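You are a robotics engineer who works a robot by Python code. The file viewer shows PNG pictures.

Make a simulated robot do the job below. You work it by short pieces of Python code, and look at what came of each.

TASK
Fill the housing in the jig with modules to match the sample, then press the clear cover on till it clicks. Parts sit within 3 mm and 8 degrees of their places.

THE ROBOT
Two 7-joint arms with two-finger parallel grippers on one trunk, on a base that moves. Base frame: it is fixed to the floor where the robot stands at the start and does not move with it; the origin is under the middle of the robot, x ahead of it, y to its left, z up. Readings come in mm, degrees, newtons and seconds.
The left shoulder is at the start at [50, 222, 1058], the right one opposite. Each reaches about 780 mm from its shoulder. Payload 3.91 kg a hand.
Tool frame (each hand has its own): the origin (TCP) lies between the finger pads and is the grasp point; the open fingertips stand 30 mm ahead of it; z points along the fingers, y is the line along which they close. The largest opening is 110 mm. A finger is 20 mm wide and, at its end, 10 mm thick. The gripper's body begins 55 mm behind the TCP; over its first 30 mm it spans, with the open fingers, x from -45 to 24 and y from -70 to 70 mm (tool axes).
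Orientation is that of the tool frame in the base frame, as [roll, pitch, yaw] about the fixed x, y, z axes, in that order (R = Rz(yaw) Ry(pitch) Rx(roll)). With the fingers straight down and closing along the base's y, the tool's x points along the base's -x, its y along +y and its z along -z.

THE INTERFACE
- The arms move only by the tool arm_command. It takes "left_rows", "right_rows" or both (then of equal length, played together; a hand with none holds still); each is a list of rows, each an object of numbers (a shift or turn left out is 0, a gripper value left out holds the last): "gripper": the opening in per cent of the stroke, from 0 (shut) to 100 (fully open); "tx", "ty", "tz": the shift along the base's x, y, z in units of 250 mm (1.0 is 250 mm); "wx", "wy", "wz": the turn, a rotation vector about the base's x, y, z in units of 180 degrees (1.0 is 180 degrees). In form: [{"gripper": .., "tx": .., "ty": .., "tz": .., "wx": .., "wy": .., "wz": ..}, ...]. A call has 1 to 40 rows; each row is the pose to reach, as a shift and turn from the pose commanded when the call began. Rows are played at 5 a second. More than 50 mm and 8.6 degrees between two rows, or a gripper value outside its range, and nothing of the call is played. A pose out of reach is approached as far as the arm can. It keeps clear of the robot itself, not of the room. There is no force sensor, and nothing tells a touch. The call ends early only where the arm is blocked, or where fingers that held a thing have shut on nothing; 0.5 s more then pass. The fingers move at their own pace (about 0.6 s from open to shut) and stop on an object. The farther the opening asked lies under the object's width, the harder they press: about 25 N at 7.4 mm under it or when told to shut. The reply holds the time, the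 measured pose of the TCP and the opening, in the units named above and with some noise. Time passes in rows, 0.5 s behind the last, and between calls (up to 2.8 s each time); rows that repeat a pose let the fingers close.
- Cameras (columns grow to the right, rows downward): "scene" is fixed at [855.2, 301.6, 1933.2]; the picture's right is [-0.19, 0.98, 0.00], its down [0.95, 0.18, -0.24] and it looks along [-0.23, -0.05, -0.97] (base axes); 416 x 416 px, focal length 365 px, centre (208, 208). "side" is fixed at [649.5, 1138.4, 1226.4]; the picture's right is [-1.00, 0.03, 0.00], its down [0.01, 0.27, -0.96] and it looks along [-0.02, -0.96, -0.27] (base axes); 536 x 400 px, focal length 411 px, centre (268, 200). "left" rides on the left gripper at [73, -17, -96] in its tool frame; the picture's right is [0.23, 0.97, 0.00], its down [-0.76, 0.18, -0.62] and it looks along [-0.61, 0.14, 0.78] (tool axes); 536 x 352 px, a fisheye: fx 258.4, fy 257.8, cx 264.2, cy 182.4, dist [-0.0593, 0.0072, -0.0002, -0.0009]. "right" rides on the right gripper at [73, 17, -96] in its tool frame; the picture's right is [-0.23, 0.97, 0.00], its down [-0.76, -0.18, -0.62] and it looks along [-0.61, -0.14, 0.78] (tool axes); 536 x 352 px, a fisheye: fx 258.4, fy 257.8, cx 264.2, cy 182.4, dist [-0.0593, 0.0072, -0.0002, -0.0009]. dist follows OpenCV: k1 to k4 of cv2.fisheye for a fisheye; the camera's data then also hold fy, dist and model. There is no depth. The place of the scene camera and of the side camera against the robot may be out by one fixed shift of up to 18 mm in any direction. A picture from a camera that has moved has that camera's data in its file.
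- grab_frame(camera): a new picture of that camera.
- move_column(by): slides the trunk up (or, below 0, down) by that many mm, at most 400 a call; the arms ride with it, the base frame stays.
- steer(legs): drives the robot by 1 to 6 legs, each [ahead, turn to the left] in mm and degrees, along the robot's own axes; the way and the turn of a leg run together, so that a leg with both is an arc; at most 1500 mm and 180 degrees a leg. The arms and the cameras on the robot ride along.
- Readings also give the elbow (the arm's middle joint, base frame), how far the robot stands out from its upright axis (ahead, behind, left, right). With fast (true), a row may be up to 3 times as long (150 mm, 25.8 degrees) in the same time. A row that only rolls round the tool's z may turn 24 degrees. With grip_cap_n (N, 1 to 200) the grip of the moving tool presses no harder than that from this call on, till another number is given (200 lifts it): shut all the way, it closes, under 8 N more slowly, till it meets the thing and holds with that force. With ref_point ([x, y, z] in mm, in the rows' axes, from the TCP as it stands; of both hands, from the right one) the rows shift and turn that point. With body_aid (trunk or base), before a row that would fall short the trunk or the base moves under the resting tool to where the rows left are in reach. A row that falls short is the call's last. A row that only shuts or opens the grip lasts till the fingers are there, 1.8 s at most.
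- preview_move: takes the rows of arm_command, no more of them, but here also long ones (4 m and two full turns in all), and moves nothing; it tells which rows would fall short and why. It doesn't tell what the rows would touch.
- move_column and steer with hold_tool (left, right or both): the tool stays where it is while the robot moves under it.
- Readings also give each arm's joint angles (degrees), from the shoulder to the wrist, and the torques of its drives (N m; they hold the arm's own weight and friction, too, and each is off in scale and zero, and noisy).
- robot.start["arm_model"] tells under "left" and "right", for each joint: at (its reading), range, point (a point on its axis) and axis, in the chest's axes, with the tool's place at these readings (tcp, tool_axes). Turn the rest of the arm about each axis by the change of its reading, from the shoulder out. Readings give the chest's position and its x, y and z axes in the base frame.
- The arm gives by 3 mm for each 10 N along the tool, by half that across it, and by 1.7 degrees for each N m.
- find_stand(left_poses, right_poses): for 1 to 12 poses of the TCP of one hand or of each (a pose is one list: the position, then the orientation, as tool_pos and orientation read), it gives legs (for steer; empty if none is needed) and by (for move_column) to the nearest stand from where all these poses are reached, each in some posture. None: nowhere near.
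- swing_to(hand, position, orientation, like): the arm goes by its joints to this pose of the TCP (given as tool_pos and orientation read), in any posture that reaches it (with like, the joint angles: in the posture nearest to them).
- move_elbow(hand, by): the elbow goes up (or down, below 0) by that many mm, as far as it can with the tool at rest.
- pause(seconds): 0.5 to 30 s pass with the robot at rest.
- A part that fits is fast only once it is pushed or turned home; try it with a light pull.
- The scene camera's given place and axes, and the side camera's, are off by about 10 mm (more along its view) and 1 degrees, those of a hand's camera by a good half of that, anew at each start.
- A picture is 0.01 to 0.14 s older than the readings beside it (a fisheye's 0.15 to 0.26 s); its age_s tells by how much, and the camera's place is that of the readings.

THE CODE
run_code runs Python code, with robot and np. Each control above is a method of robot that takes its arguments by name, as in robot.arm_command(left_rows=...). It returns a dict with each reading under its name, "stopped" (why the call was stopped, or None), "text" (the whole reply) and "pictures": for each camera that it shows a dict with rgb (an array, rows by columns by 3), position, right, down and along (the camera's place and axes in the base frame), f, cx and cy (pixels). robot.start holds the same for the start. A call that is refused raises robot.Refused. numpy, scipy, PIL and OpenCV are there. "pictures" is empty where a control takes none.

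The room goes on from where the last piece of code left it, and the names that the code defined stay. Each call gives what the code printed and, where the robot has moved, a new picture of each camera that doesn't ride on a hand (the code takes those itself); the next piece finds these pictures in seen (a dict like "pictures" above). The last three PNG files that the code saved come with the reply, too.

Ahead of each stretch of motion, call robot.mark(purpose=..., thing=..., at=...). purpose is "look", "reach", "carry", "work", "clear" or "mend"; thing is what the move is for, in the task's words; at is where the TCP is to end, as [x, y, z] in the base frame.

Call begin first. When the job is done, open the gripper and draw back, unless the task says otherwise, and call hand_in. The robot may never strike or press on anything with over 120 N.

Request:
begin()

```text
The code runs in /workdir/runs/start0.
t: 0.0
left_tool_pos: [394.5, 358.5, 1133.3]
left_orientation: [180.0, 0.2, -179.9]
left_width: 110.1
left_joint angles: [-17.3, 131.4, 35.3, 86.0, 129.2, -102.4, 19.7]
left_joint torques: [8.04, 6.68, 3.9, -3.3, 0.03, -0.15, -0.07]
left_elbow: [126.8, 439.2, 1248.9]
right_tool_pos: [403.1, -28.5, 1226.3]
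right_orientation: [-180.0, -0.1, -180.0]
right_width: 109.9
right_joint angles: [139.4, 5.2, -98.0, 54.1, -46.2, 115.2, -124.5]
right_joint torques: [7.86, 3.83, 3.8, -2.89, 0.13, 0.05, 0.02]
right_elbow: [245.2, -229.2, 1281.6]
trunk travel left (down, up): [-300.0, 183.0]
robot x, y, heading: [-0.5, -0.7, 0.2]
stands out: [450.0, 293.0, 509.0, 297.0]
chest position: [-1.1, 0.0, 1059.2]
chest axes: [[1.0, 0.0, 0.0], [0.0, 1.0, 0.0], [0.0, 0.0, 1.0]]
at 0 s; pictures: scene, side
```

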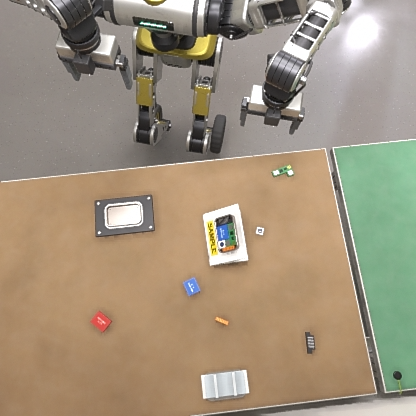

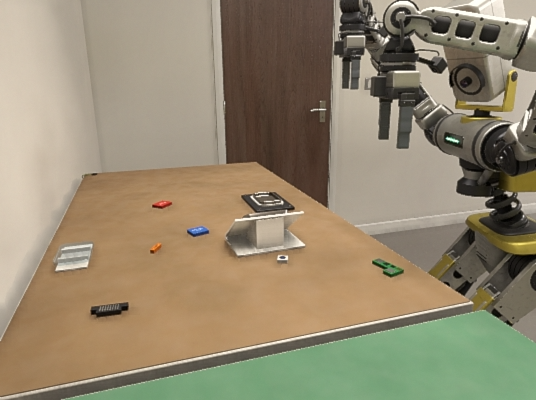

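```python
from PIL import Image
import cv2, json
print(robot.start.keys())
print({k:v for k,v in robot.start.items() if k not in ('pictures','text')})
P={}
for c in ['scene','side','left','right']:
    r=robot.grab_frame(camera=c)
    P[c]=r['pictures'][c]
    print({k:v for k,v in P[c].items() if k!='rgb'})
def sv(a,name,s=1,box=None):
    im=Image.fromarray(np.asarray(a).astype(np.uint8))
    if box: im=im.crop(box)
    im=im.resize((int(im.width*s),int(im.height*s)),Image.BICUBIC)
    im.save(name)
sv(P['scene']['rgb'],'a.png',4,(70,150,340,416))
sv(P['left']['rgb'],'b.png',2)
sv(P['right']['rgb'],'c.png',2)
```

```text
dict_keys(['stopped', 'text', 't', 'left_tool_pos', 'left_orientation', 'left_width', 'left_joint angles', 'left_joint torques', 'left_elbow', 'right_tool_pos', 'right_orientation', 'right_width', 'right_joint angles', 'right_joint torques', 'right_elbow', 'trunk travel left (down, up)', 'robot x, y, heading', 'stands out', 'chest position', 'chest axes', 'pictures', 'arm_model'])
{'stopped': None, 't': 0.0, 'left_tool_pos': [394.5, 358.5, 1133.3], 'left_orientation': [180.0, 0.2, -179.9], 'left_width': 110.1, 'left_joint angles': [-17.3, 131.4, 35.3, 86.0, 129.2, -102.4, 19.7], 'left_joint torques': [8.04, 6.68, 3.9, -3.3, 0.03, -0.15, -0.07], 'left_elbow': [126.8, 439.2, 1248.9], 'right_tool_pos': [403.1, -28.5, 1226.3], 'right_orientation': [-180.0, -0.1, -180.0], 'right_width': 109.9, 'right_joint angles': [139.4, 5.2, -98.0, 54.1, -46.2, 115.2, -124.5], 'right_joint torques': [7.86, 3.83, 3.8, -2.89, 0.13, 0.05, 0.02], 'right_elbow': [245.2, -229.2, 1281.6], 'trunk travel left (down, up)': [-300.0, 183.0], 'robot x, y, heading': [-0.5, -0.7, 0.2], 'stands out': [450.0, 293.0, 509.0, 297.0], 'chest position': [-1.1, 0.0, 1059.2], 'chest axes': [[1.0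, 0.0, 0.0], [0.0, 1.0, 0.0], [0.0, 0.0, 1.0]], 'arm_model': {'left': {'at': [-17.32, 131.38, 35.27, 85.96, 129.18, -102.35, 19.69], 'range': [[-66.0, 170.0], [-23.0, 147.0], [-147.0, 147.0], [2.0, 144.0], [-164.0, 164.0], [-115.0, 115.0], [-172.0, 172.0]], 'point': [[50.0, 157.8, 0.0], [50.0, 222.2, 0.0], [67.6, 289.2, 56.3], [126.7, 437.9, 191.2], [214.2, 423.2, 223.4], [394.3, 359.0, 265.4], [394.4, 359.0, 210.4]], 'axis': [[0.0, -1.0, 0.0], [0.9547, 0.0, -0.2977], [-0.1968, -0.7503, -0.6311], [0.3689, 0.5397, -0.7567], [-0.92, 0.3278, -0.2146], [-0.3355, -0.942, -0.0006], [-0.0009, -0.0003, 1.0]], 'slides': [False, False, False, False, False, False, False], 'tcp': [394.5, 359.0, 75.4], 'tool_axes': [[-1.0, -0.0014, -0.0009], [-0.0014, 1.0, 0.0003], [0.0009, 0.0003, -1.0]]}, 'right': {'at': [139.42, 5.22, -98.0, 54.1, -46.25, 115.16, -124.54], 'range': [[-66.0, 170.0], [-23.0, 147.0], [-147.0, 147.0], [2.0, 144.0], [-164.0, 164.0], [-115.0, 115.0], [-172.0, 172.0]], 'point': [[50.0, -157.8, 0.0], [50.0, -222.2, 0.0], [107.8, -230.4, 67.5], [246.1, -229.6, 224.7], [301.9, -174.0, 276.4], [402.4, -28.0, 359.8], [402.4, -27.9, 304.8]], 'axis': [[0.0, -1.0, 0.0], [0.7595, 0.0, -0.6505], [0.6478, -0.091, 0.7564], [-0.7439, 0.1386, 0.6538], [0.513, 0.7454, 0.4257], [-0.8238, 0.5668, 0.0002], [0.0001, 0.0006, -1.0]], 'slides': [False, False, False, False, False, False, False], 'tcp': [402.4, -27.9, 169.8], 'tool_axes': [[-1.0, -0.0001, -0.0001], [-0.0001, 1.0, 0.0006], [0.0001, 0.0006, -1.0]]}}}
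{'position': array([ 855.2,  301.6, 1933.2]), 'right': array([-0.1893,  0.9819,  0.    ]), 'down': array([ 0.9537,  0.1839, -0.238 ]), 'along': array([-0.2337, -0.0451, -0.9713]), 'f': 365.2, 'cx': 208.0, 'cy': 208.0, 'age_s': 0.048}
{'position': array([ 649.5, 1138.4, 1226.4]), 'right': array([-0.9997,  0.025 ,  0.    ]), 'down': array([ 0.0067,  0.2691, -0.9631]), 'along': array([-0.0241, -0.9628, -0.2692]), 'f': 411.3, 'cx': 268.0, 'cy': 200.0, 'age_s': 0.032}
{'position': array([ 320.4,  342.9, 1229.9]), 'right': array([-2.285e-01,  9.735e-01,  6.000e-04]), 'down': array([0.7611, 0.1783, 0.6236]), 'along': array([ 0.6071,  0.1429, -0.7817]), 'f': 258.4, 'cx': 264.2, 'cy': 182.4, 'fy': 257.8, 'dist': array([-0.0593,  0.0072, -0.0002, -0.0009]), 'model': 'fisheye', 'age_s': 0.246}
{'position': array([ 330.9,  -12. , 1324.1]), 'right': array([0.2275, 0.9738, 0.0012]), 'down': array([ 0.7609, -0.1786,  0.6237]), 'along': array([ 0.6075, -0.141 , -0.7817]), 'f': 258.4, 'cx': 264.2, 'cy': 182.4, 'fy': 257.8, 'dist': array([-0.0593,  0.0072, -0.0002, -0.0009]), 'model': 'fisheye', 'age_s': 0.235}
at 0 s; pictures: a.png, b.png, c.png
```

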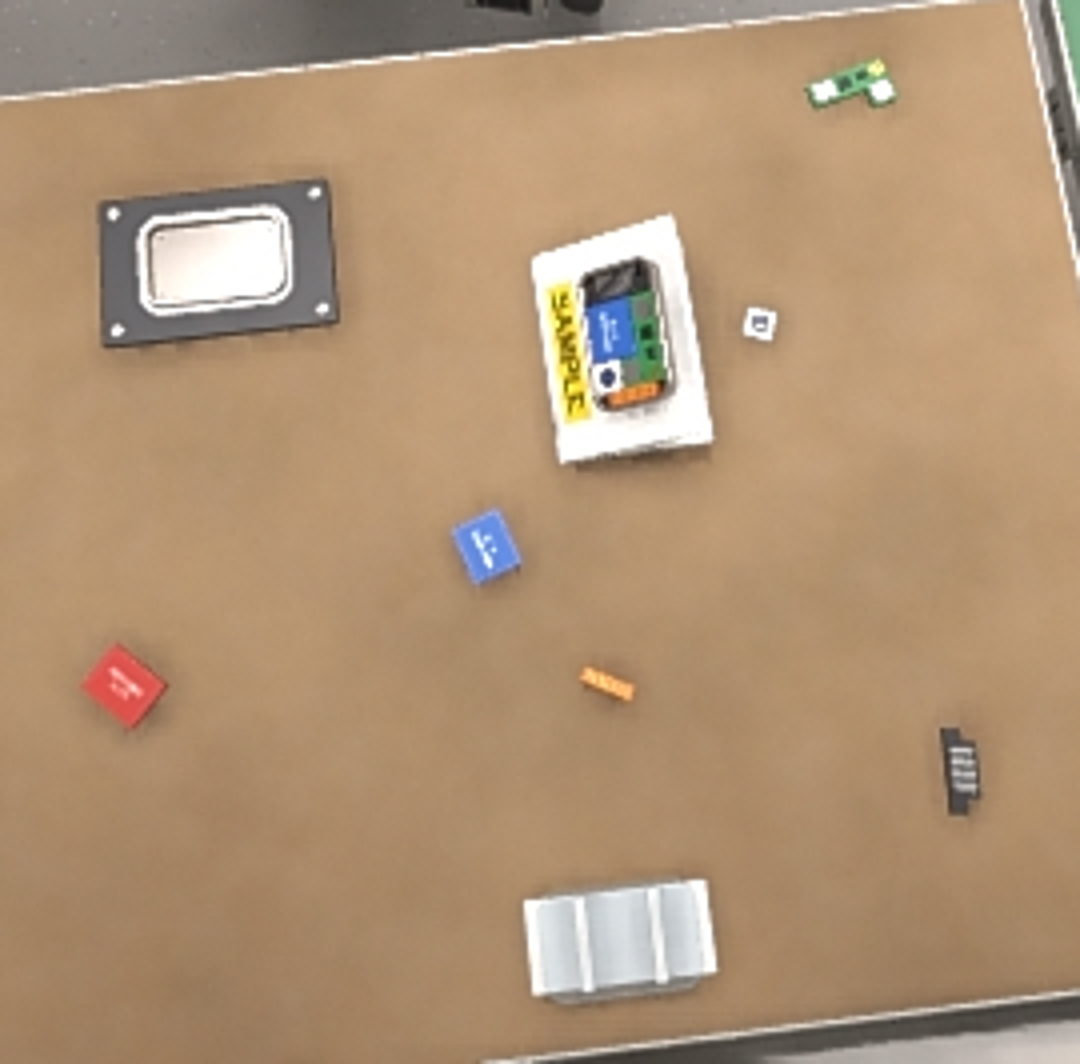

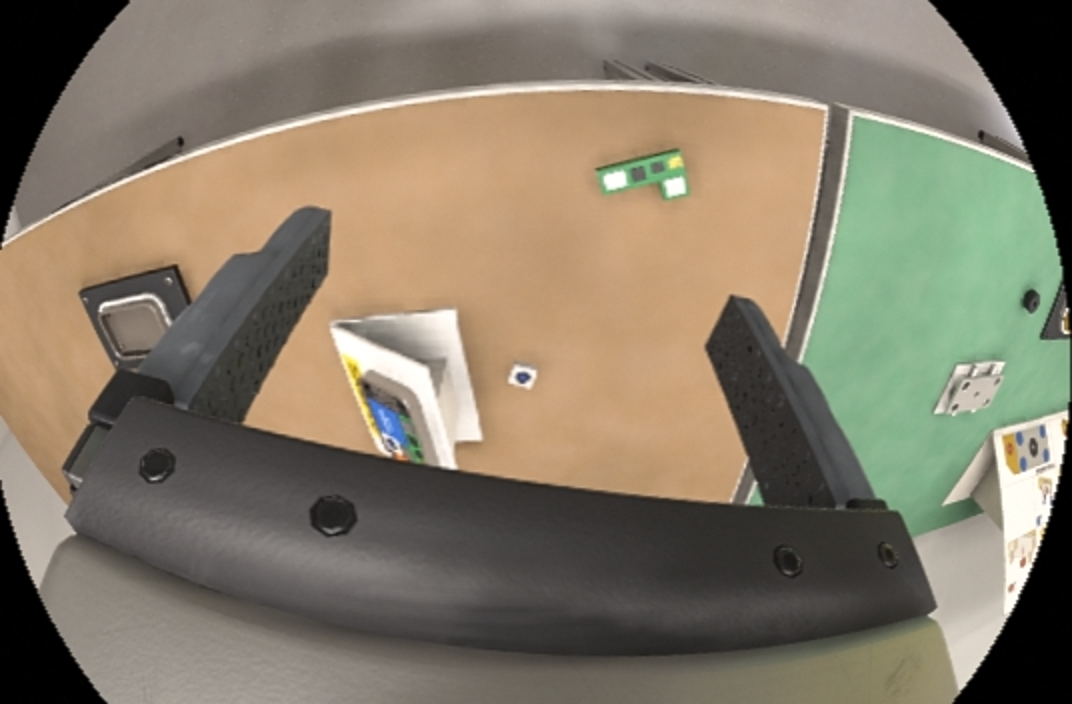

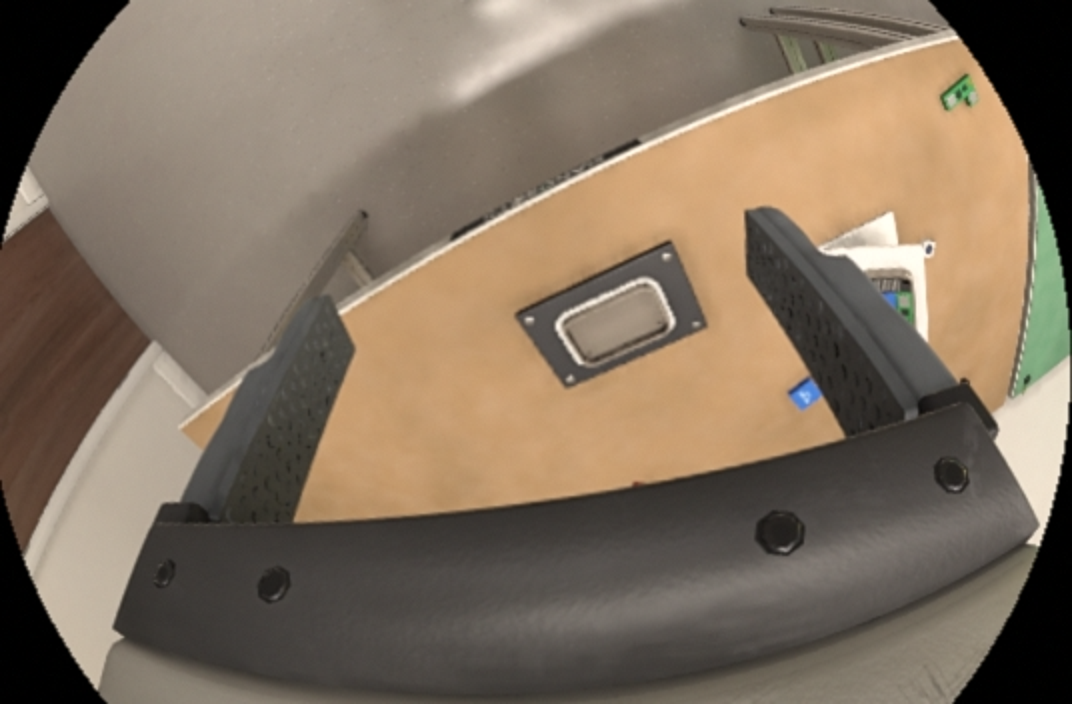

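```python
from scipy.spatial.transform import Rotation as Rot
from scipy.optimize import least_squares
def grab(c,n=6):
    acc=[];pos=[];rs=[]
    for i in range(n):
        r=robot.grab_frame(camera=c); p=r['pictures'][c]; acc.append(p); rs.append(r)
    q=dict(acc[-1])
    for k in ['rgb','position','right','down','along']:
        q[k]=np.mean([np.asarray(a[k],float) for a in acc],axis=0)
    q['name']=c
    for h in ['left','right']:
        q[h+'_p']=np.mean([r[h+'_tool_pos'] for r in rs],axis=0)
        q[h+'_R']=Rot.from_euler('xyz',[r[h+'_orientation'] for r in rs],degrees=True).mean().as_matrix()
        q[h+'_w']=np.mean([r[h+'_width'] for r in rs])
    q['t']=rs[-1]['t']
    return q
r=robot.grab_frame(camera='left'); print(r.keys()); print(r['text'])
```

```text
dict_keys(['stopped', 'text', 'taken', 'pictures'])
taken
at 0 s; pictures: none, as the robot has not moved
```

```python
def grab(c,n=8):
    acc=[robot.grab_frame(camera=c)['pictures'][c] for i in range(n)]
    q=dict(acc[-1])
    for k in ['rgb','position','right','down','along']:
        q[k]=np.mean([np.asarray(a[k],float) for a in acc],axis=0)
    q['sd']=np.std([a['position'] for a in acc],axis=0)
    q['isd']=np.std([a['rgb'].astype(float) for a in acc],axis=0).mean()
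    q['name']=c
    return q
P0={c:grab(c,10) for c in ['scene','side','left','right']}
for c in P0: print(c,P0[c]['position'],P0[c]['sd'],P0[c]['isd'])
from PIL import ImageDraw
def zoom(p,box,s,name=None,grid=10,gamma=1.0):
    a=np.clip(p['rgb'],0,255)
    if gamma!=1: a=255*(a/255)**gamma
    im=Image.fromarray(a.astype(np.uint8)).crop(box)
    im=im.resize((int(im.width*s),int(im.height*s)),Image.BICUBIC)
    d=ImageDraw.Draw(im)
    if grid:
        for x in range((box[0]//grid+1)*grid,box[2],grid):
            X=(x-box[0]+.5)*s; d.line([(X,0),(X,6)],fill='yellow'); d.text((X-8,8),str(x),fill='yellow')
        for y in range((box[1]//grid+1)*grid,box[3],grid):
            Y=(y-box[1]+.5)*s; d.line([(0,Y),(6,Y)],fill='yellow'); d.text((8,Y-5),str(y),fill='yellow')
    if name: im.save(name)
    return im
zoom(P0['scene'],(195,195,275,275),12,'a.png')
zoom(P0['side'],(200,170,420,290),5,'b.png')
zoom(P0['side'],(40,190,220,330),6,'c.png')
```

```text
scene [ 855.2  301.6 1933.2] [0.00000000e+00 5.68434189e-14 2.27373675e-13] 0.7456248990866757
side [ 649.5 1138.4 1226.4] [0.00000000e+00 2.27373675e-13 2.27373675e-13] 0.7048335164760104
left [ 320.4  342.9 1229.9] [5.68434189e-14 5.68434189e-14 2.27373675e-13] 6.002791510675997
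right [ 330.9  -12.  1324.1] [5.68434189e-14 0.00000000e+00 2.27373675e-13] 6.280487017016322
at 0 s; pictures: a.png, b.png, c.png
```

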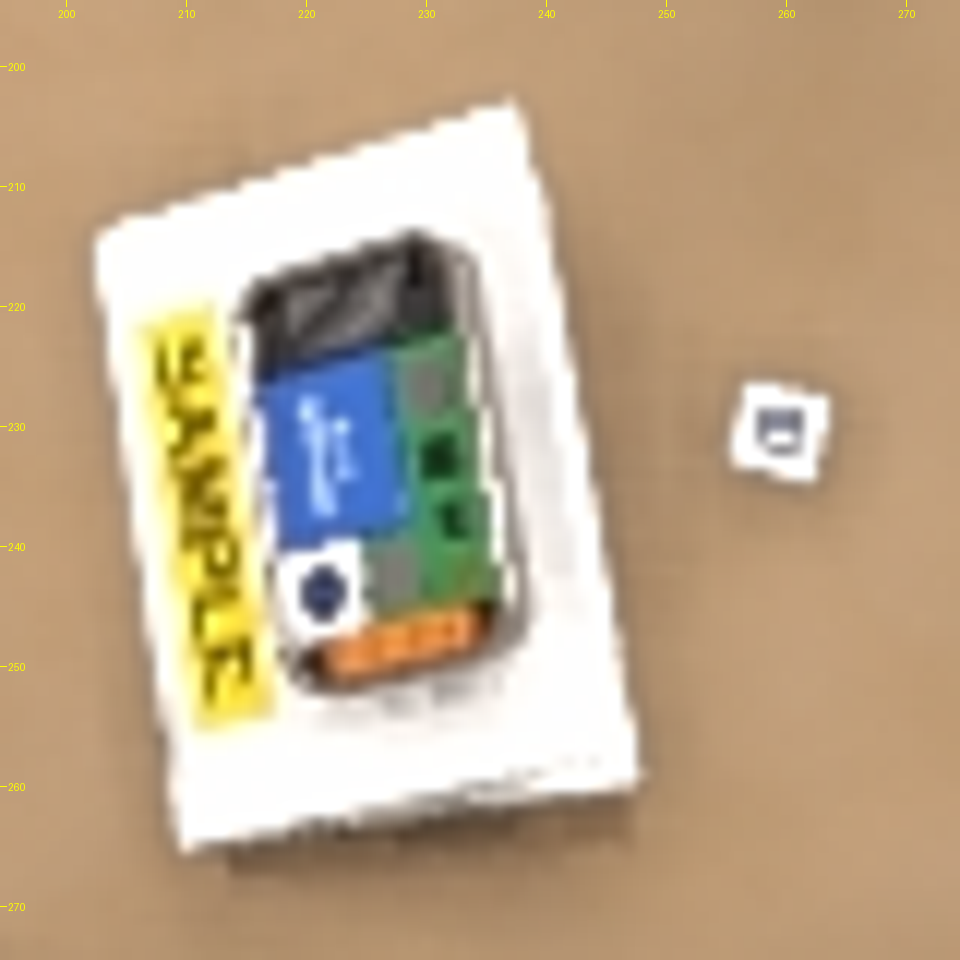

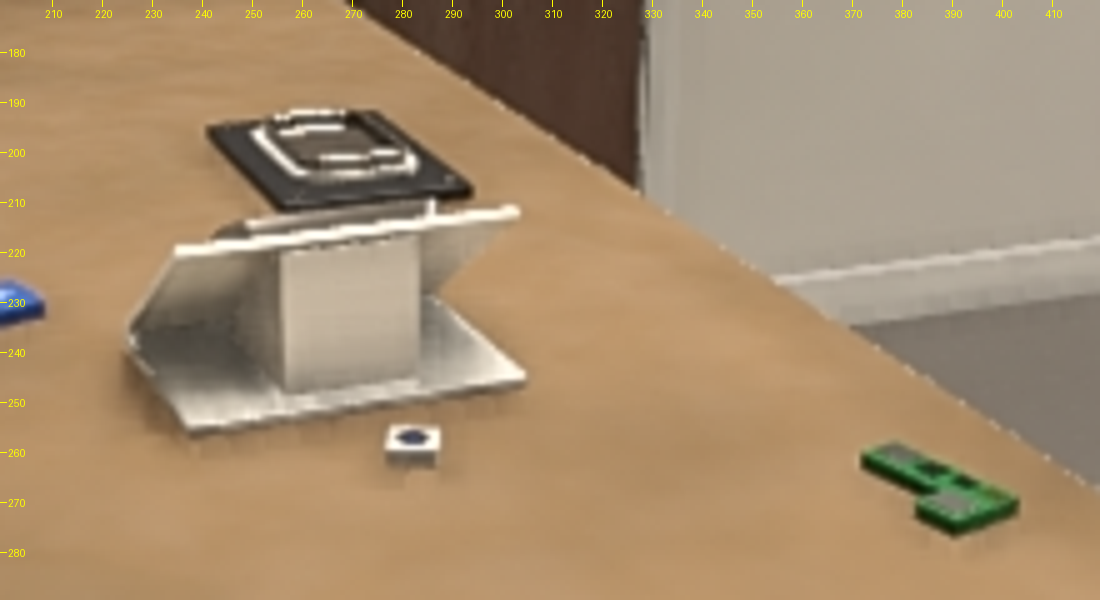

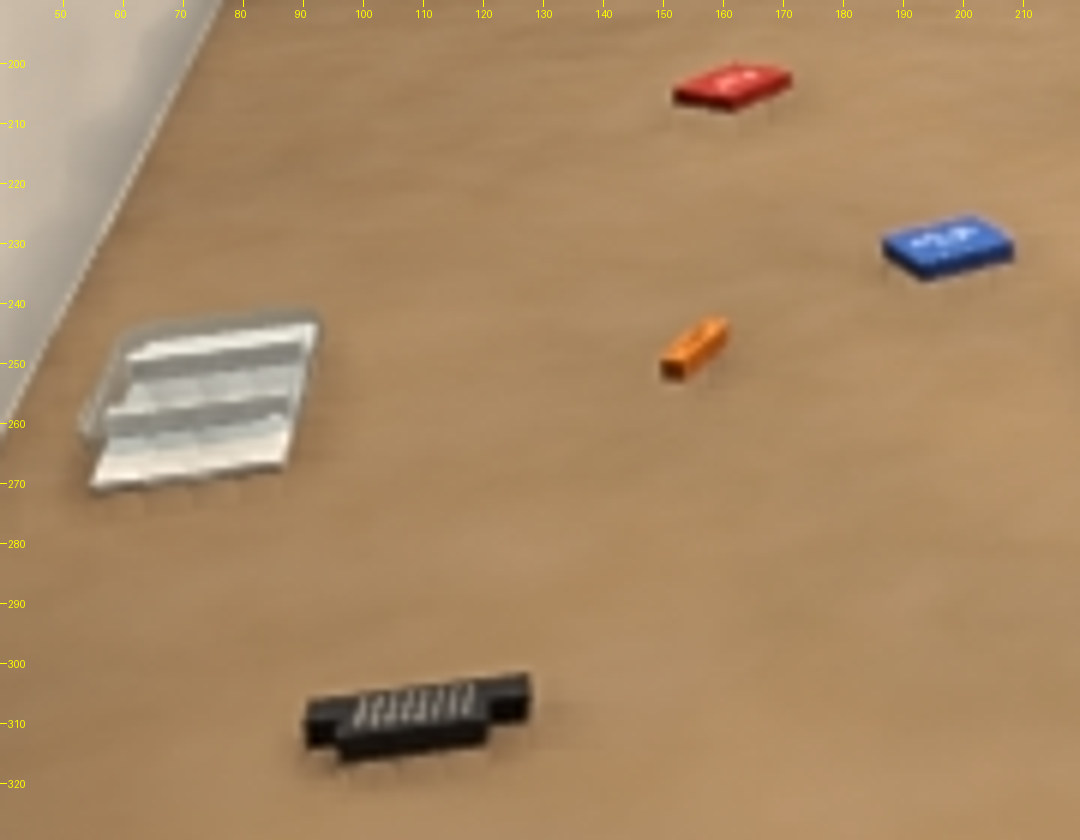

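```python
def tile(ims,name,cols=None):
    cols=cols or len(ims); rows=(len(ims)+cols-1)//cols
    w=max(i.width for i in ims);h=max(i.height for i in ims)
    T=Image.new('RGB',(w*cols,h*rows))
    for k,i in enumerate(ims): T.paste(i,((k%cols)*w,(k//cols)*h))
    T.save(name)
S=P0['scene']
tile([zoom(S,(85,185,165,245),10),zoom(P0['right'],(250,110,360,200),7)],'a.png')
tile([zoom(S,(x-20,y-20,x+20,y+20),10) for x,y in [(283,171),(260,231),(192,287),(222,321),(310,343),(101,321)]],'b.png',3)
tile([zoom(S,(190,355,260,415),10),zoom(P0['left'],(290,60,360,110),10),zoom(P0['left'],(160,145,280,240),6),zoom(P0['right'],(400,90,490,180),7)],'c.png',2)
```

```text
at 0 s; pictures: a.png, b.png, c.png
```

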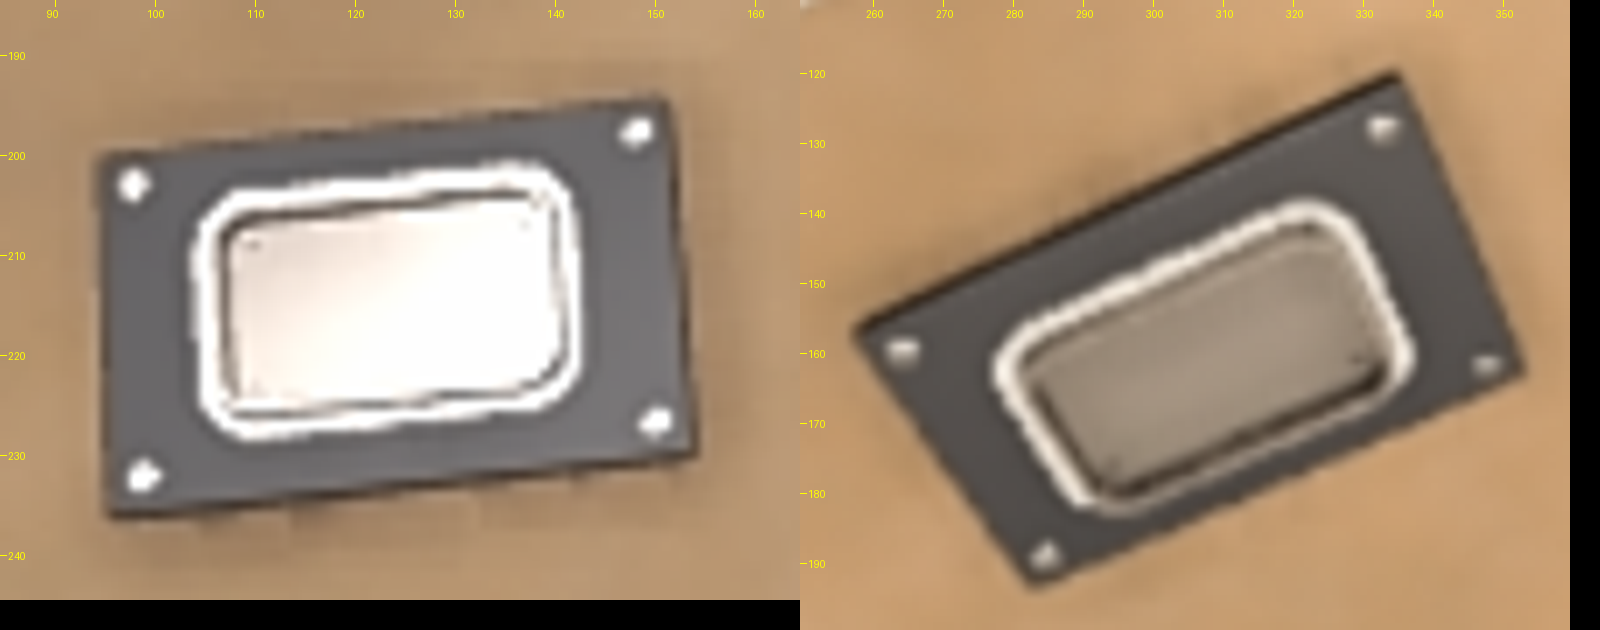

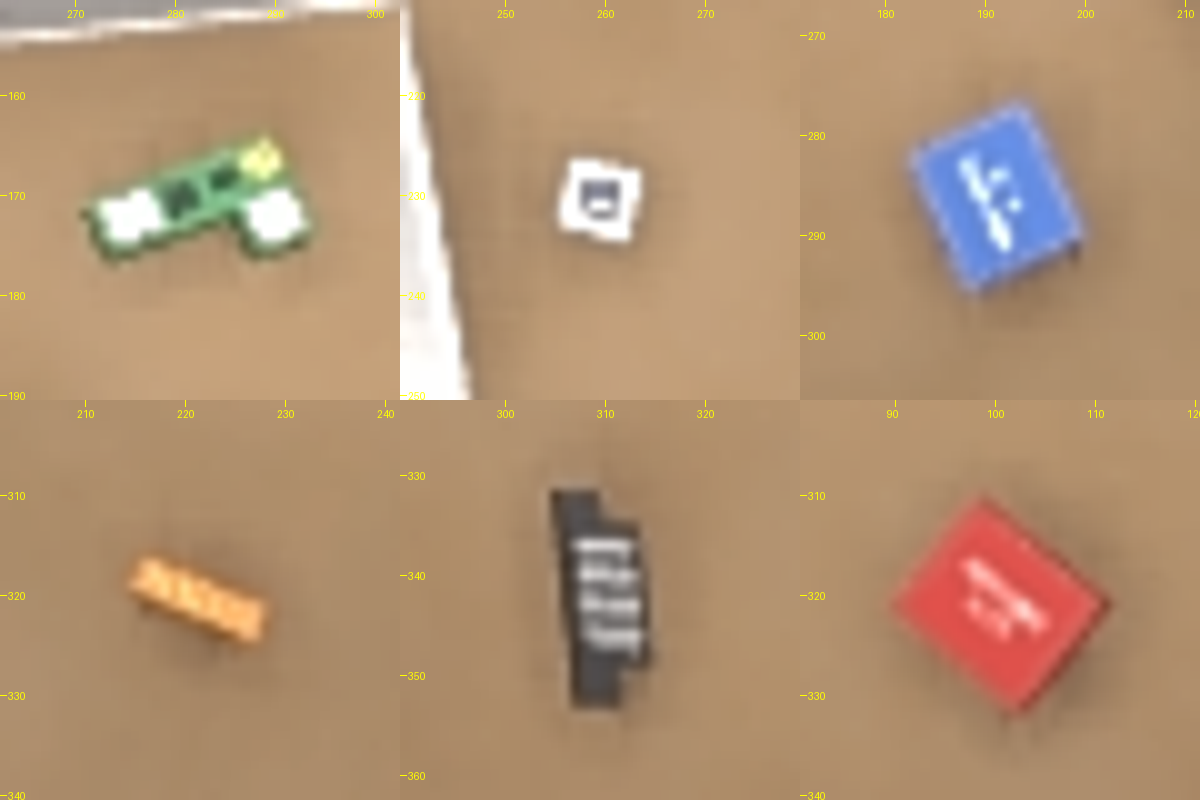

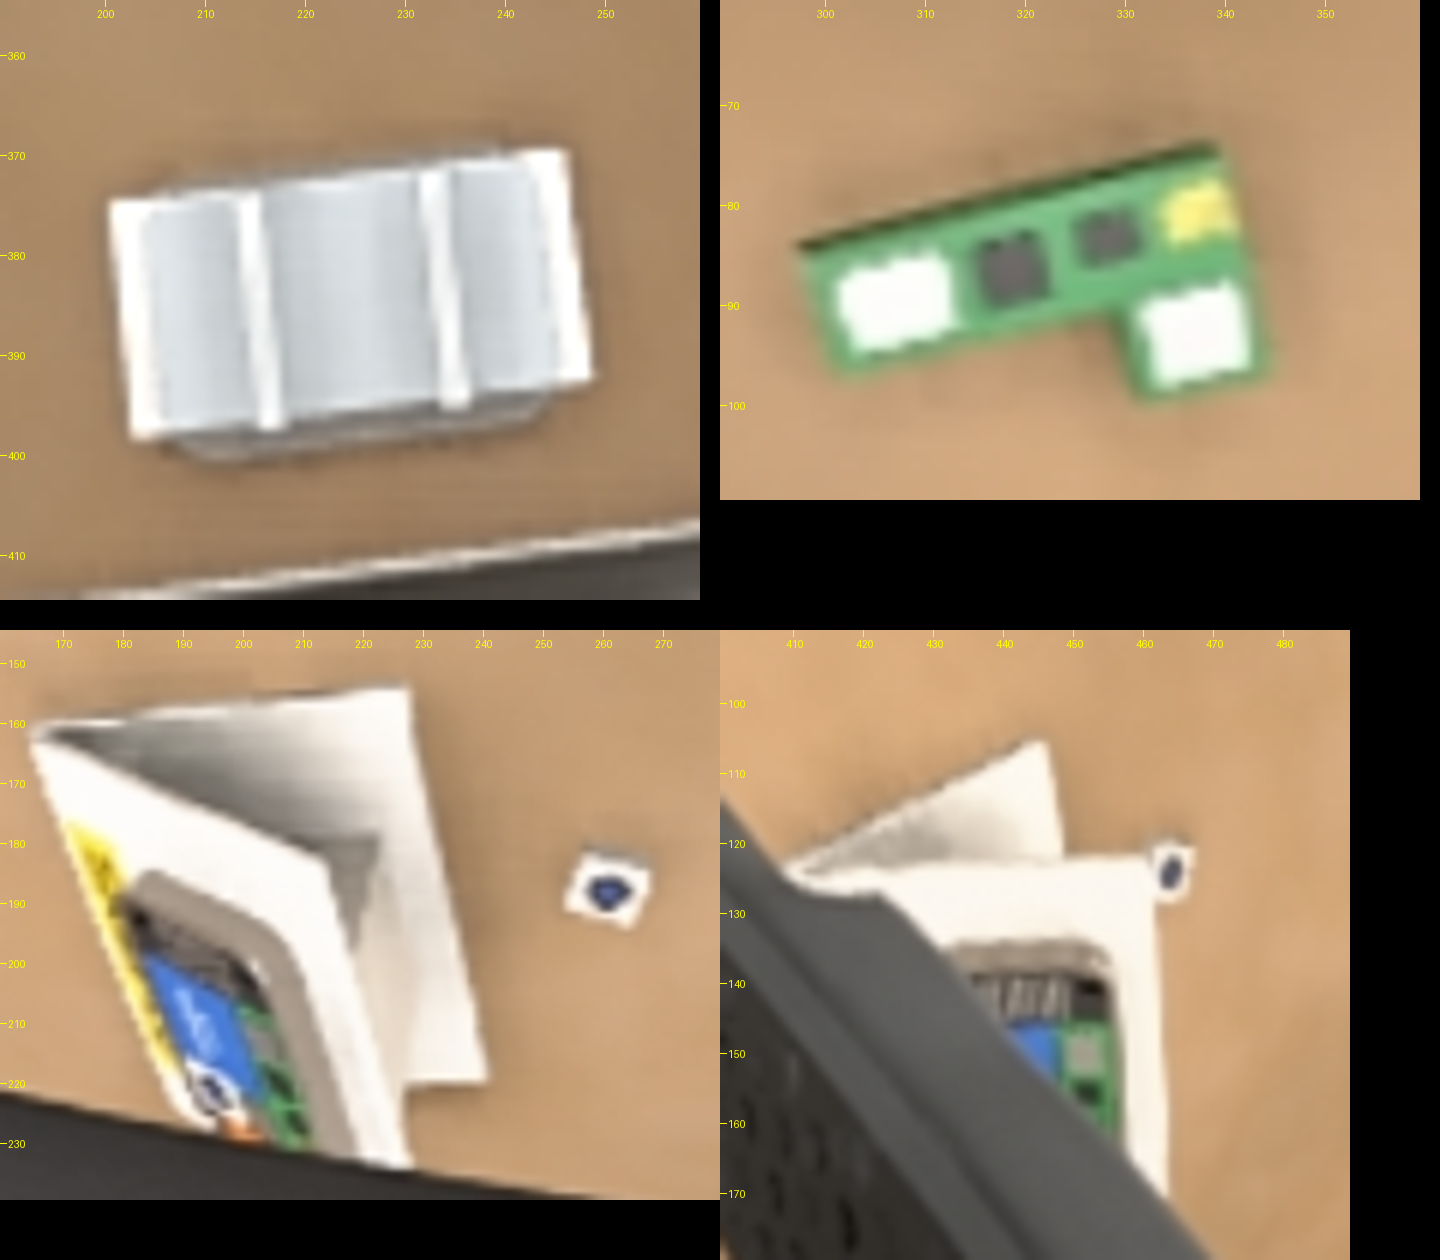

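```python
np.set_printoptions(precision=2,suppress=True,linewidth=160)
CAL={c:np.zeros(6) for c in ['scene','side','left','right']}  # corrections in camera axes: dpos(mm), drot(deg)
def campose(p,cal=None):
    cal=CAL[p['name']] if cal is None else cal
    R=np.stack([p['right'],p['down'],p['along']],1)
    U,_,Vt=np.linalg.svd(R);R=U@Vt
    C=p['position']+R@cal[:3]
    R=R@Rot.from_rotvec(np.radians(cal[3:6])).as_matrix()
    if 'adj' in p:
        C=C+p['adj'][:3]; R=Rot.from_rotvec(np.radians(p['adj'][3:])).as_matrix()@R
    return C,R
def proj(p,X,cal=None):
    C,R=campose(p,cal); X=np.asarray(X,float); Y=(X-C)@R
    if p.get('model')=='fisheye':
        r=np.hypot(Y[...,0],Y[...,1]); th=np.arctan2(r,Y[...,2]); k=p['dist']
        td=th*(1+k[0]*th**2+k[1]*th**4+k[2]*th**6+k[3]*th**8); s=td/np.maximum(r,1e-9)
        return np.stack([p['f']*Y[...,0]*s+p['cx']-.5,p['fy']*Y[...,1]*s+p['cy']-.5],-1)
    return np.stack([p['f']*Y[...,0]/Y[...,2]+p['cx']-.5,p['f']*Y[...,1]/Y[...,2]+p['cy']-.5],-1)
def ray(p,uv,cal=None):
    C,R=campose(p,cal); uv=np.asarray(uv,float)
    x=(uv[...,0]+.5-p['cx'])/p['f']; y=(uv[...,1]+.5-p['cy'])/p.get('fy',p['f'])
    if p.get('model')=='fisheye':
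        td=np.hypot(x,y); th=td.copy(); k=p['dist']
        for i in range(30): th=td/(1+k[0]*th**2+k[1]*th**4+k[2]*th**6+k[3]*th**8)
        s=np.sin(th)/np.maximum(td,1e-9); d=np.stack([x*s,y*s,np.cos(th)],-1)
    else:
        d=np.stack([x,y,np.ones_like(x)],-1); d/=np.linalg.norm(d,axis=-1,keepdims=True)
    return C,d@R.T
def onz(p,uv,z):
    C,d=ray(p,uv); return C+d*((z-C[2])/d[...,2])[...,None]
def tri(obs):
    A=np.zeros((3,3));b=np.zeros(3)
    for p,uv in obs:
        C,d=ray(p,uv); M=np.eye(3)-np.outer(d,d); A+=M;b+=M@C
    X=np.linalg.solve(A,b)
    return X
obs0={
 'j1':{'scene':(97.9,203),'right':(264.2,159.8)},
 'j2':{'scene':(148.1,197.7),'right':(332.7,127.9),'left':(84.6,140.6)},
 'j3':{'scene':(150.1,226.6),'right':(347.5,161.7)},
 'j4':{'scene':(98.8,232),'right':(284.7,188.9)},
 'cam':{'scene':(259.5,230.4),'side':(282.1,257),'left':(260.8,188.2),'right':(464,124.2)},
 'g1':{'scene':(275.3,172.2),'side':(378.2,260.2),'left':(307,89.7)},
 'g2':{'scene':(289.8,172.1),'side':(389.3,269.8),'left':(337.1,93)},
 'g3':{'scene':(280.5,170.3),'side':(386,263.2),'left':(318.6,86.5)},
 'blue':{'scene':(191,286.2),'side':(197.3,229.2)},
 'or':{'scene':(221.3,320.4),'side':(155.3,246.2)},
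 'red':{'scene':(100.4,320.9),'side':(161.6,202.7)},
 'blk':{'scene':(310.3,341.7),'side':(108.5,307)},
 's1':{'scene':(237.4,202.5),'side':(303.3,211.3),'left':(213.5,183.5),'right':(461,122)},
 's2':{'scene':(248,259.5),'side':(234.7,219)},
 's3':{'side':(304.6,244),'left':(227.7,154),'right':(446,105.3)},
 's4':{'side':(237.3,255),'left':(240.8,219.6)},
 'jc2':{'scene':(151.3,194),'side':(293.8,206.7),'right':(335,120.5)},
 'jc3':{'scene':(154,229.7),'side':(255.6,209.7),'right':(353.3,163)},
 'jc4':{'scene':(95,236),'side':(240.5,194.8),'right':(282.3,194)},
}
names=list(obs0); X0=np.array([tri([(P0[c],uv) for c,uv in obs0[n].items()]) for n in names])
cams=['scene','side','left','right']
def res(v):
    cal={c:v[6*i:6*i+6] for i,c in enumerate(cams)}; X=v[24:].reshape(-1,3); r=[]
    for n,x in zip(names,X):
        for c,uv in obs0[n].items(): r+=list((proj(P0[c],x,cal[c])-uv)/0.4)
    for c in cams:
        s=np.array([12,12,15,1,1,1]) if c in('scene','side') else np.array([3,3,4,.5,.5,.5])
        r+=list(cal[c]/s)
    return np.array(r)
sol=least_squares(res,np.r_[np.zeros(24),X0.ravel()],loss='soft_l1')
for i,c in enumerate(cams): CAL[c]=sol.x[6*i:6*i+6]; print(c,CAL[c])
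for n,x,x0 in zip(names,sol.x[24:].reshape(-1,3),X0): print(n,x,x0,[np.round(proj(P0[c],x)-uv,1) for c,uv in obs0[n].items()])
```

```text
scene [ -7.8  -25.2    1.39   0.93   0.3    0.49]
side [  7.85   6.93 -20.71  -0.33  -0.45   0.33]
left [-0.38  2.32 -1.02  0.01 -0.03 -0.03]
right [ 0.02 -1.12  2.05  0.04 -0.43 -0.25]
j1 [607.55 -79.05 894.41] [642.96 -83.2  843.69] [array([-0.1, -0. ]), array([ 0.1, -0. ])]
j2 [564.86  63.66 893.69] [587.18  63.51 866.81] [array([-0. ,  0.1]), array([0.1, 0.1]), array([-0.1, -0.1])]
j3 [649.14  88.63 893.71] [684.19  98.4  855.18] [array([-0.1,  0. ]), array([ 0., -0.])]
j4 [691.52 -53.45 894.18] [730.87 -53.74 851.69] [array([0.2, 0. ]), array([-0.1,  0.1])]
cam [601.7  403.96 889.86] [613.69 409.15 891.31] [array([-0.2, -0.1]), array([-0.2, -0.2]), array([ 0.4, -0.2]), array([-0.1,  0.1])]
g1 [414.58 426.09 889.45] [430.2  428.41 892.11] [array([0. , 0.1]), array([0.2, 0. ]), array([-0.1,  0.1])]
g2 [406.38 469.48 889.75] [422.11 471.44 892.79] [array([0. , 0.1]), array([ 0.1, -0. ]), array([-0.,  0.])]
g3 [404.82 440.61 889.66] [420.59 442.95 892.5 ] [array([-0. , -0.2]), array([-0.4,  0. ]), array([ 0.1, -0.1])]
blue [794.09 238.34 890.66] [811.89 247.64 905.96] [array([ 0. , -0.1]), array([-0.1,  0. ])]
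or [869.32 337.67 889.46] [885.08 344.05 905.4 ] [array([-0. , -0.1]), array([-0.1,  0. ])]
red [929.98  12.27 891.55] [945.12  25.41 907.69] [array([-0. , -0.1]), array([-0.1,  0. ])]
blk [881.79 584.59 889.49] [896.19 584.32 905.77] [array([0. , 0.5]), array([0.2, 0. ])]
s1 [551.59 325.8  959.98] [563.85 331.02 959.47] [array([0.2, 0.5]), array([ 0.2, -0.2]), array([-0.,  0.]), array([-0.2, -0.1])]
s2 [696.01 377.2  961.58] [717.66 385.45 974.03] [array([ 0., -2.]), array([-0.4,  0. ])]
s3 [548.4  336.7  888.11] [545.48 335.24 899.65] [array([0.4, 0.5]), array([-0.3,  0.9]), array([ 0.1, -0.2])]
s4 [691.96 383.69 886.69] [686.64 381.55 896.33] [array([-0.1, -0.1]), array([ 0.1, -0.2])]
jc2 [550.96  69.94 891.72] [567.13  76.67 894.04] [array([-0.1, -0. ]), array([0. , 0.1]), array([0., 0.])]
jc3 [655.97 101.5  893.68] [672.   108.76 897.06] [array([-0.2, -0. ]), array([0.3, 0.3]), array([0.1, 0.3])]
jc4 [705.07 -61.36 893.16] [720.9  -55.63 895.12] [array([0.2, 0.1]), array([-0.1, -0.3]), array([-0.2, -0.2])]
at 0 s; pictures: none, as the robot has not moved
```

```python
ZT=883
for uv in [(2,181),(100,172),(200,161.5),(326,149),(376,393),(200,414)]: print(uv,onz(S,uv,ZT))
for uv in [(200.4,374.4),(246.2,369.2),(249,392.4),(202.7,398.6)]: print('stand',onz(S,uv,ZT+3))
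zoom(P0['side'],(330,0,536,400),3,'a.png',grid=20)
zoom(S,(40,0,340,200),4,'b.png',grid=20)
def ortho(p,cx,cy,z,w,h,s,ang=0,name=None,grid=10,gamma=1.0,raw=False):
    # top view: image right = direction ang, image up = ang+90
    a=np.radians(ang); e1=np.array([np.cos(a),np.sin(a),0]); e2=np.array([-np.sin(a),np.cos(a),0])
    return plane(p,np.array([cx,cy,z]),e1,e2,w,h,s,name,grid,gamma,raw)
def plane(p,O,e1,e2,w,h,s,name=None,grid=10,gamma=1.0,raw=False):
    W,H=int(w*s),int(h*s)
    U,V=np.meshgrid((np.arange(W)+.5-W/2)/s,-(np.arange(H)+.5-H/2)/s)
    uv=proj(p,O+U[...,None]*e1+V[...,None]*e2).astype(np.float32)
    a=cv2.remap(p['rgb'].astype(np.float32),uv[...,0],uv[...,1],cv2.INTER_CUBIC)
    if raw: return a
    a=255*(np.clip(a,0,255)/255)**gamma
    im=Image.fromarray(a.astype(np.uint8)); d=ImageDraw.Draw(im)
    if grid:
        xs=np.arange(-int(w/2/grid),int(w/2/grid)+1)*grid; ys=np.arange(-int(h/2/grid),int(h/2/grid)+1)*grid
        for x in xs:
            d.text((W/2+x*s-6,2),str(x),fill='yellow')
            for y in ys:
                X,Y=W/2+x*s,H/2-y*s; d.line([(X-2,Y),(X+2,Y)],fill='cyan'); d.line([(X,Y-2),(X,Y+2)],fill='cyan')
        for y in ys: d.text((2,H/2-y*s-5),str(y),fill='yellow')
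    if name: im.save(name)
    return im
ortho(S,700,200,889,1000,1000,1,0,'c.png',grid=100)
for nm,pos in [('jig',[628,5,925]),('cover',[1040,380,925]),('black',[882,585,915])]:
    print(nm,robot.find_stand(left_poses=[pos+[180,0,-164]]))
```

```text
(2, 181) [ 590.38 -386.68  883.  ]
(100, 172) [ 508.39 -101.4   883.  ]
(200, 161.5) [419.18 193.31 883.  ]
(326, 149) [307.   572.26 883.  ]
(376, 393) [976.86 770.78 883.  ]
(200, 414) [1109.05  323.2   883.  ]
stand [1014.92  306.61  886.  ]
stand [980.41 424.48 886.  ]
stand [1034.94  440.39  886.  ]
stand [1071.33  323.34  886.  ]
jig {'stopped': None, 'text': 'legs: [[0.0, -26.6], [167.7, 0.0], [0.0, 26.6]]\nby: 0.0', 'legs': [[0.0, -26.6], [167.7, 0.0], [0.0, 26.6]], 'by': 0.0, 'pictures': {}}
cover {'stopped': None, 'text': 'legs: None\nby: None', 'legs': None, 'by': None, 'pictures': {}}
black {'stopped': None, 'text': 'legs: [[0.0, 26.6], [335.4, 0.0], [0.0, -56.6]]\nby: -100.0', 'legs': [[0.0, 26.6], [335.4, 0.0], [0.0, -56.6]], 'by': -100.0, 'pictures': {}}
at 0 s; pictures: scene, side, a.png, b.png, c.png
```

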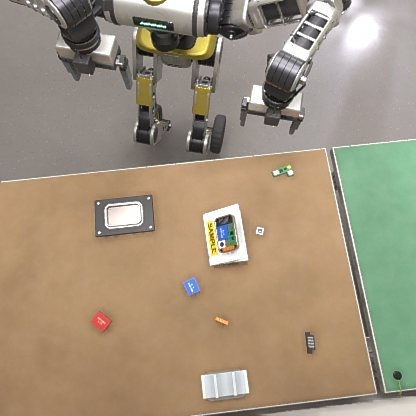

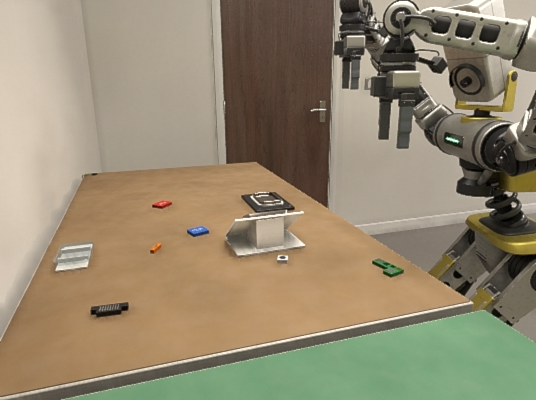

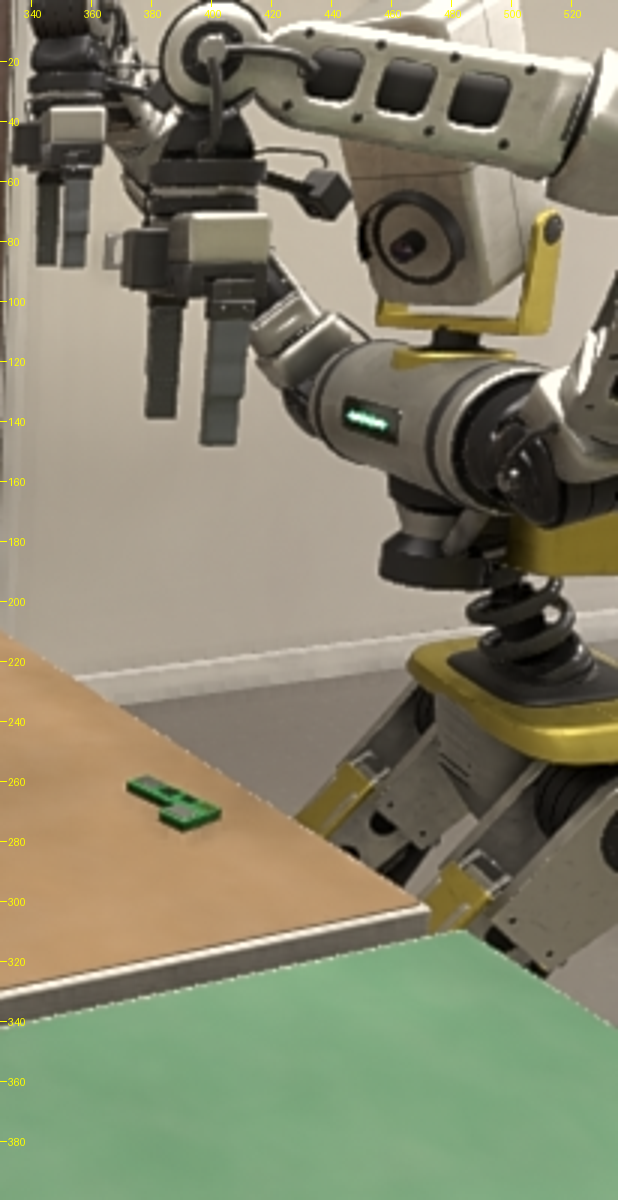

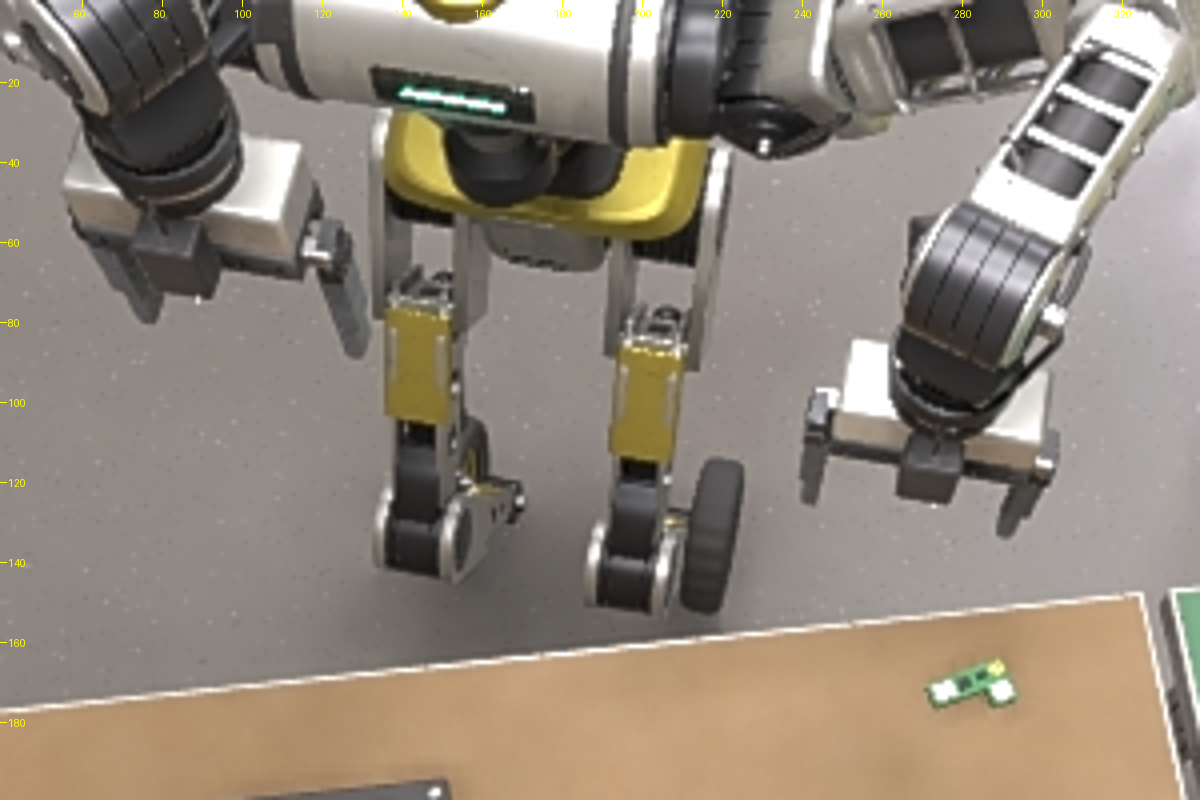

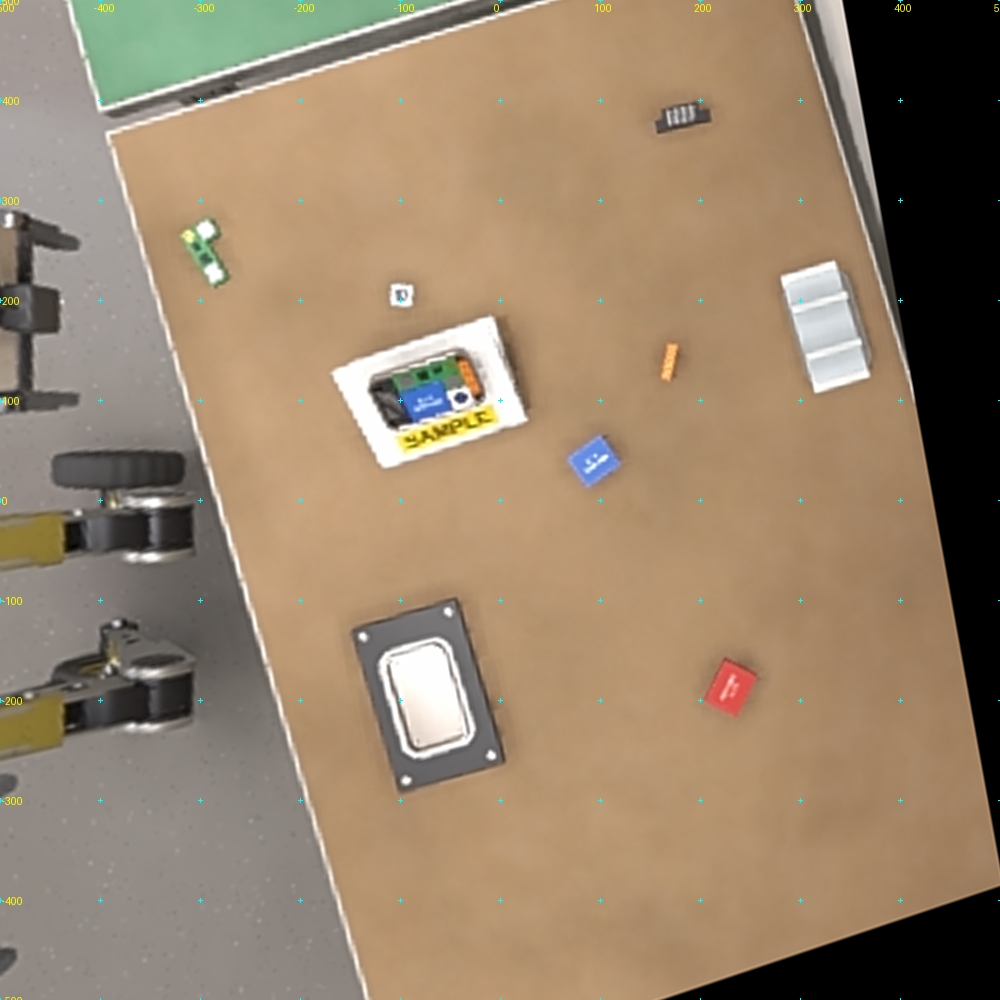

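```python
def onpl(p,uv,n,d0):
    C,d=ray(p,uv); n=np.array(n,float); return C+d*((d0-C@n)/(d@n))
Sd=P0['side']
print('waist front',onpl(Sd,(455.5,190),[0,1,0],0),onpl(Sd,(456,180),[0,1,0],0),onpl(Sd,(475,196),[0,1,0],40), onz(S,(165,50),915))
print('pelvis',onpl(Sd,(465,221),[0,1,0],-100),onpl(Sd,(500,243),[0,1,0],100),onpl(Sd,(530,243),[0,1,0],125),onpl(Sd,(530,253),[0,1,0],130))
for z in (760,790): print(z,onz(S,(200,58),z),onz(S,(145,48),z),onz(S,(214,40),z),onz(S,(136,36),z))
print('thigh top yellow',tri([(S,(209,87)),(Sd,(495,300))]),tri([(S,(137,76)),(Sd,(443,254))]))
print('hip plate',onz(S,(222,40),700),onz(S,(215,90),600))
print('wheel',onz(S,(216,152),90),onz(S,(224,120),90))
print('knee',onz(S,(197,151),380))
TA=np.radians(16.5); eu=np.array([np.cos(TA),np.sin(TA),0]); ev=np.array([-np.sin(TA),np.cos(TA),0]); ez=np.array([0,0,1.])
print('table side face',onpl(Sd,(400,316),ev,461),onpl(Sd,(400,327),ev,461))
tile([zoom(P0['right'],(100,0,500,200),3,grid=20),zoom(P0['left'],(0,0,536,150),2.2,grid=20)],'a.png',1)
```

```text
waist front [ 69.41   0.   915.43] [ 71.53   0.   945.65] [ 30.87  40.   907.68] [ 70.    11.89 915.  ]
pelvis [ -23.72 -100.    783.52] [-25.07 100.   787.12] [-92.37 125.   796.17] [-93.82 130.   768.75]
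760 [-35.24 105.64 760.  ] [ -40.39 -105.96  760.  ] [-122.58  143.2   760.  ] [ -86.13 -151.43  760.  ]
790 [-13.14 110.32 790.  ] [-18.16 -95.9  790.  ] [-98.26 146.92 790.  ] [ -62.73 -140.2   790.  ]
thigh top yellow [ -3.74 147.52 635.21] [  12.63 -145.91  648.12]
hip plate [-177.03  167.1   700.  ] [-13.7  170.08 600.  ]
wheel [ 38.41 196.69  90.  ] [-159.12  207.13   90.  ]
knee [173.96 124.46 380.  ]
table side face [431.83 608.71 879.76] [430.07 608.19 860.2 ]
at 0 s; pictures: a.png
```

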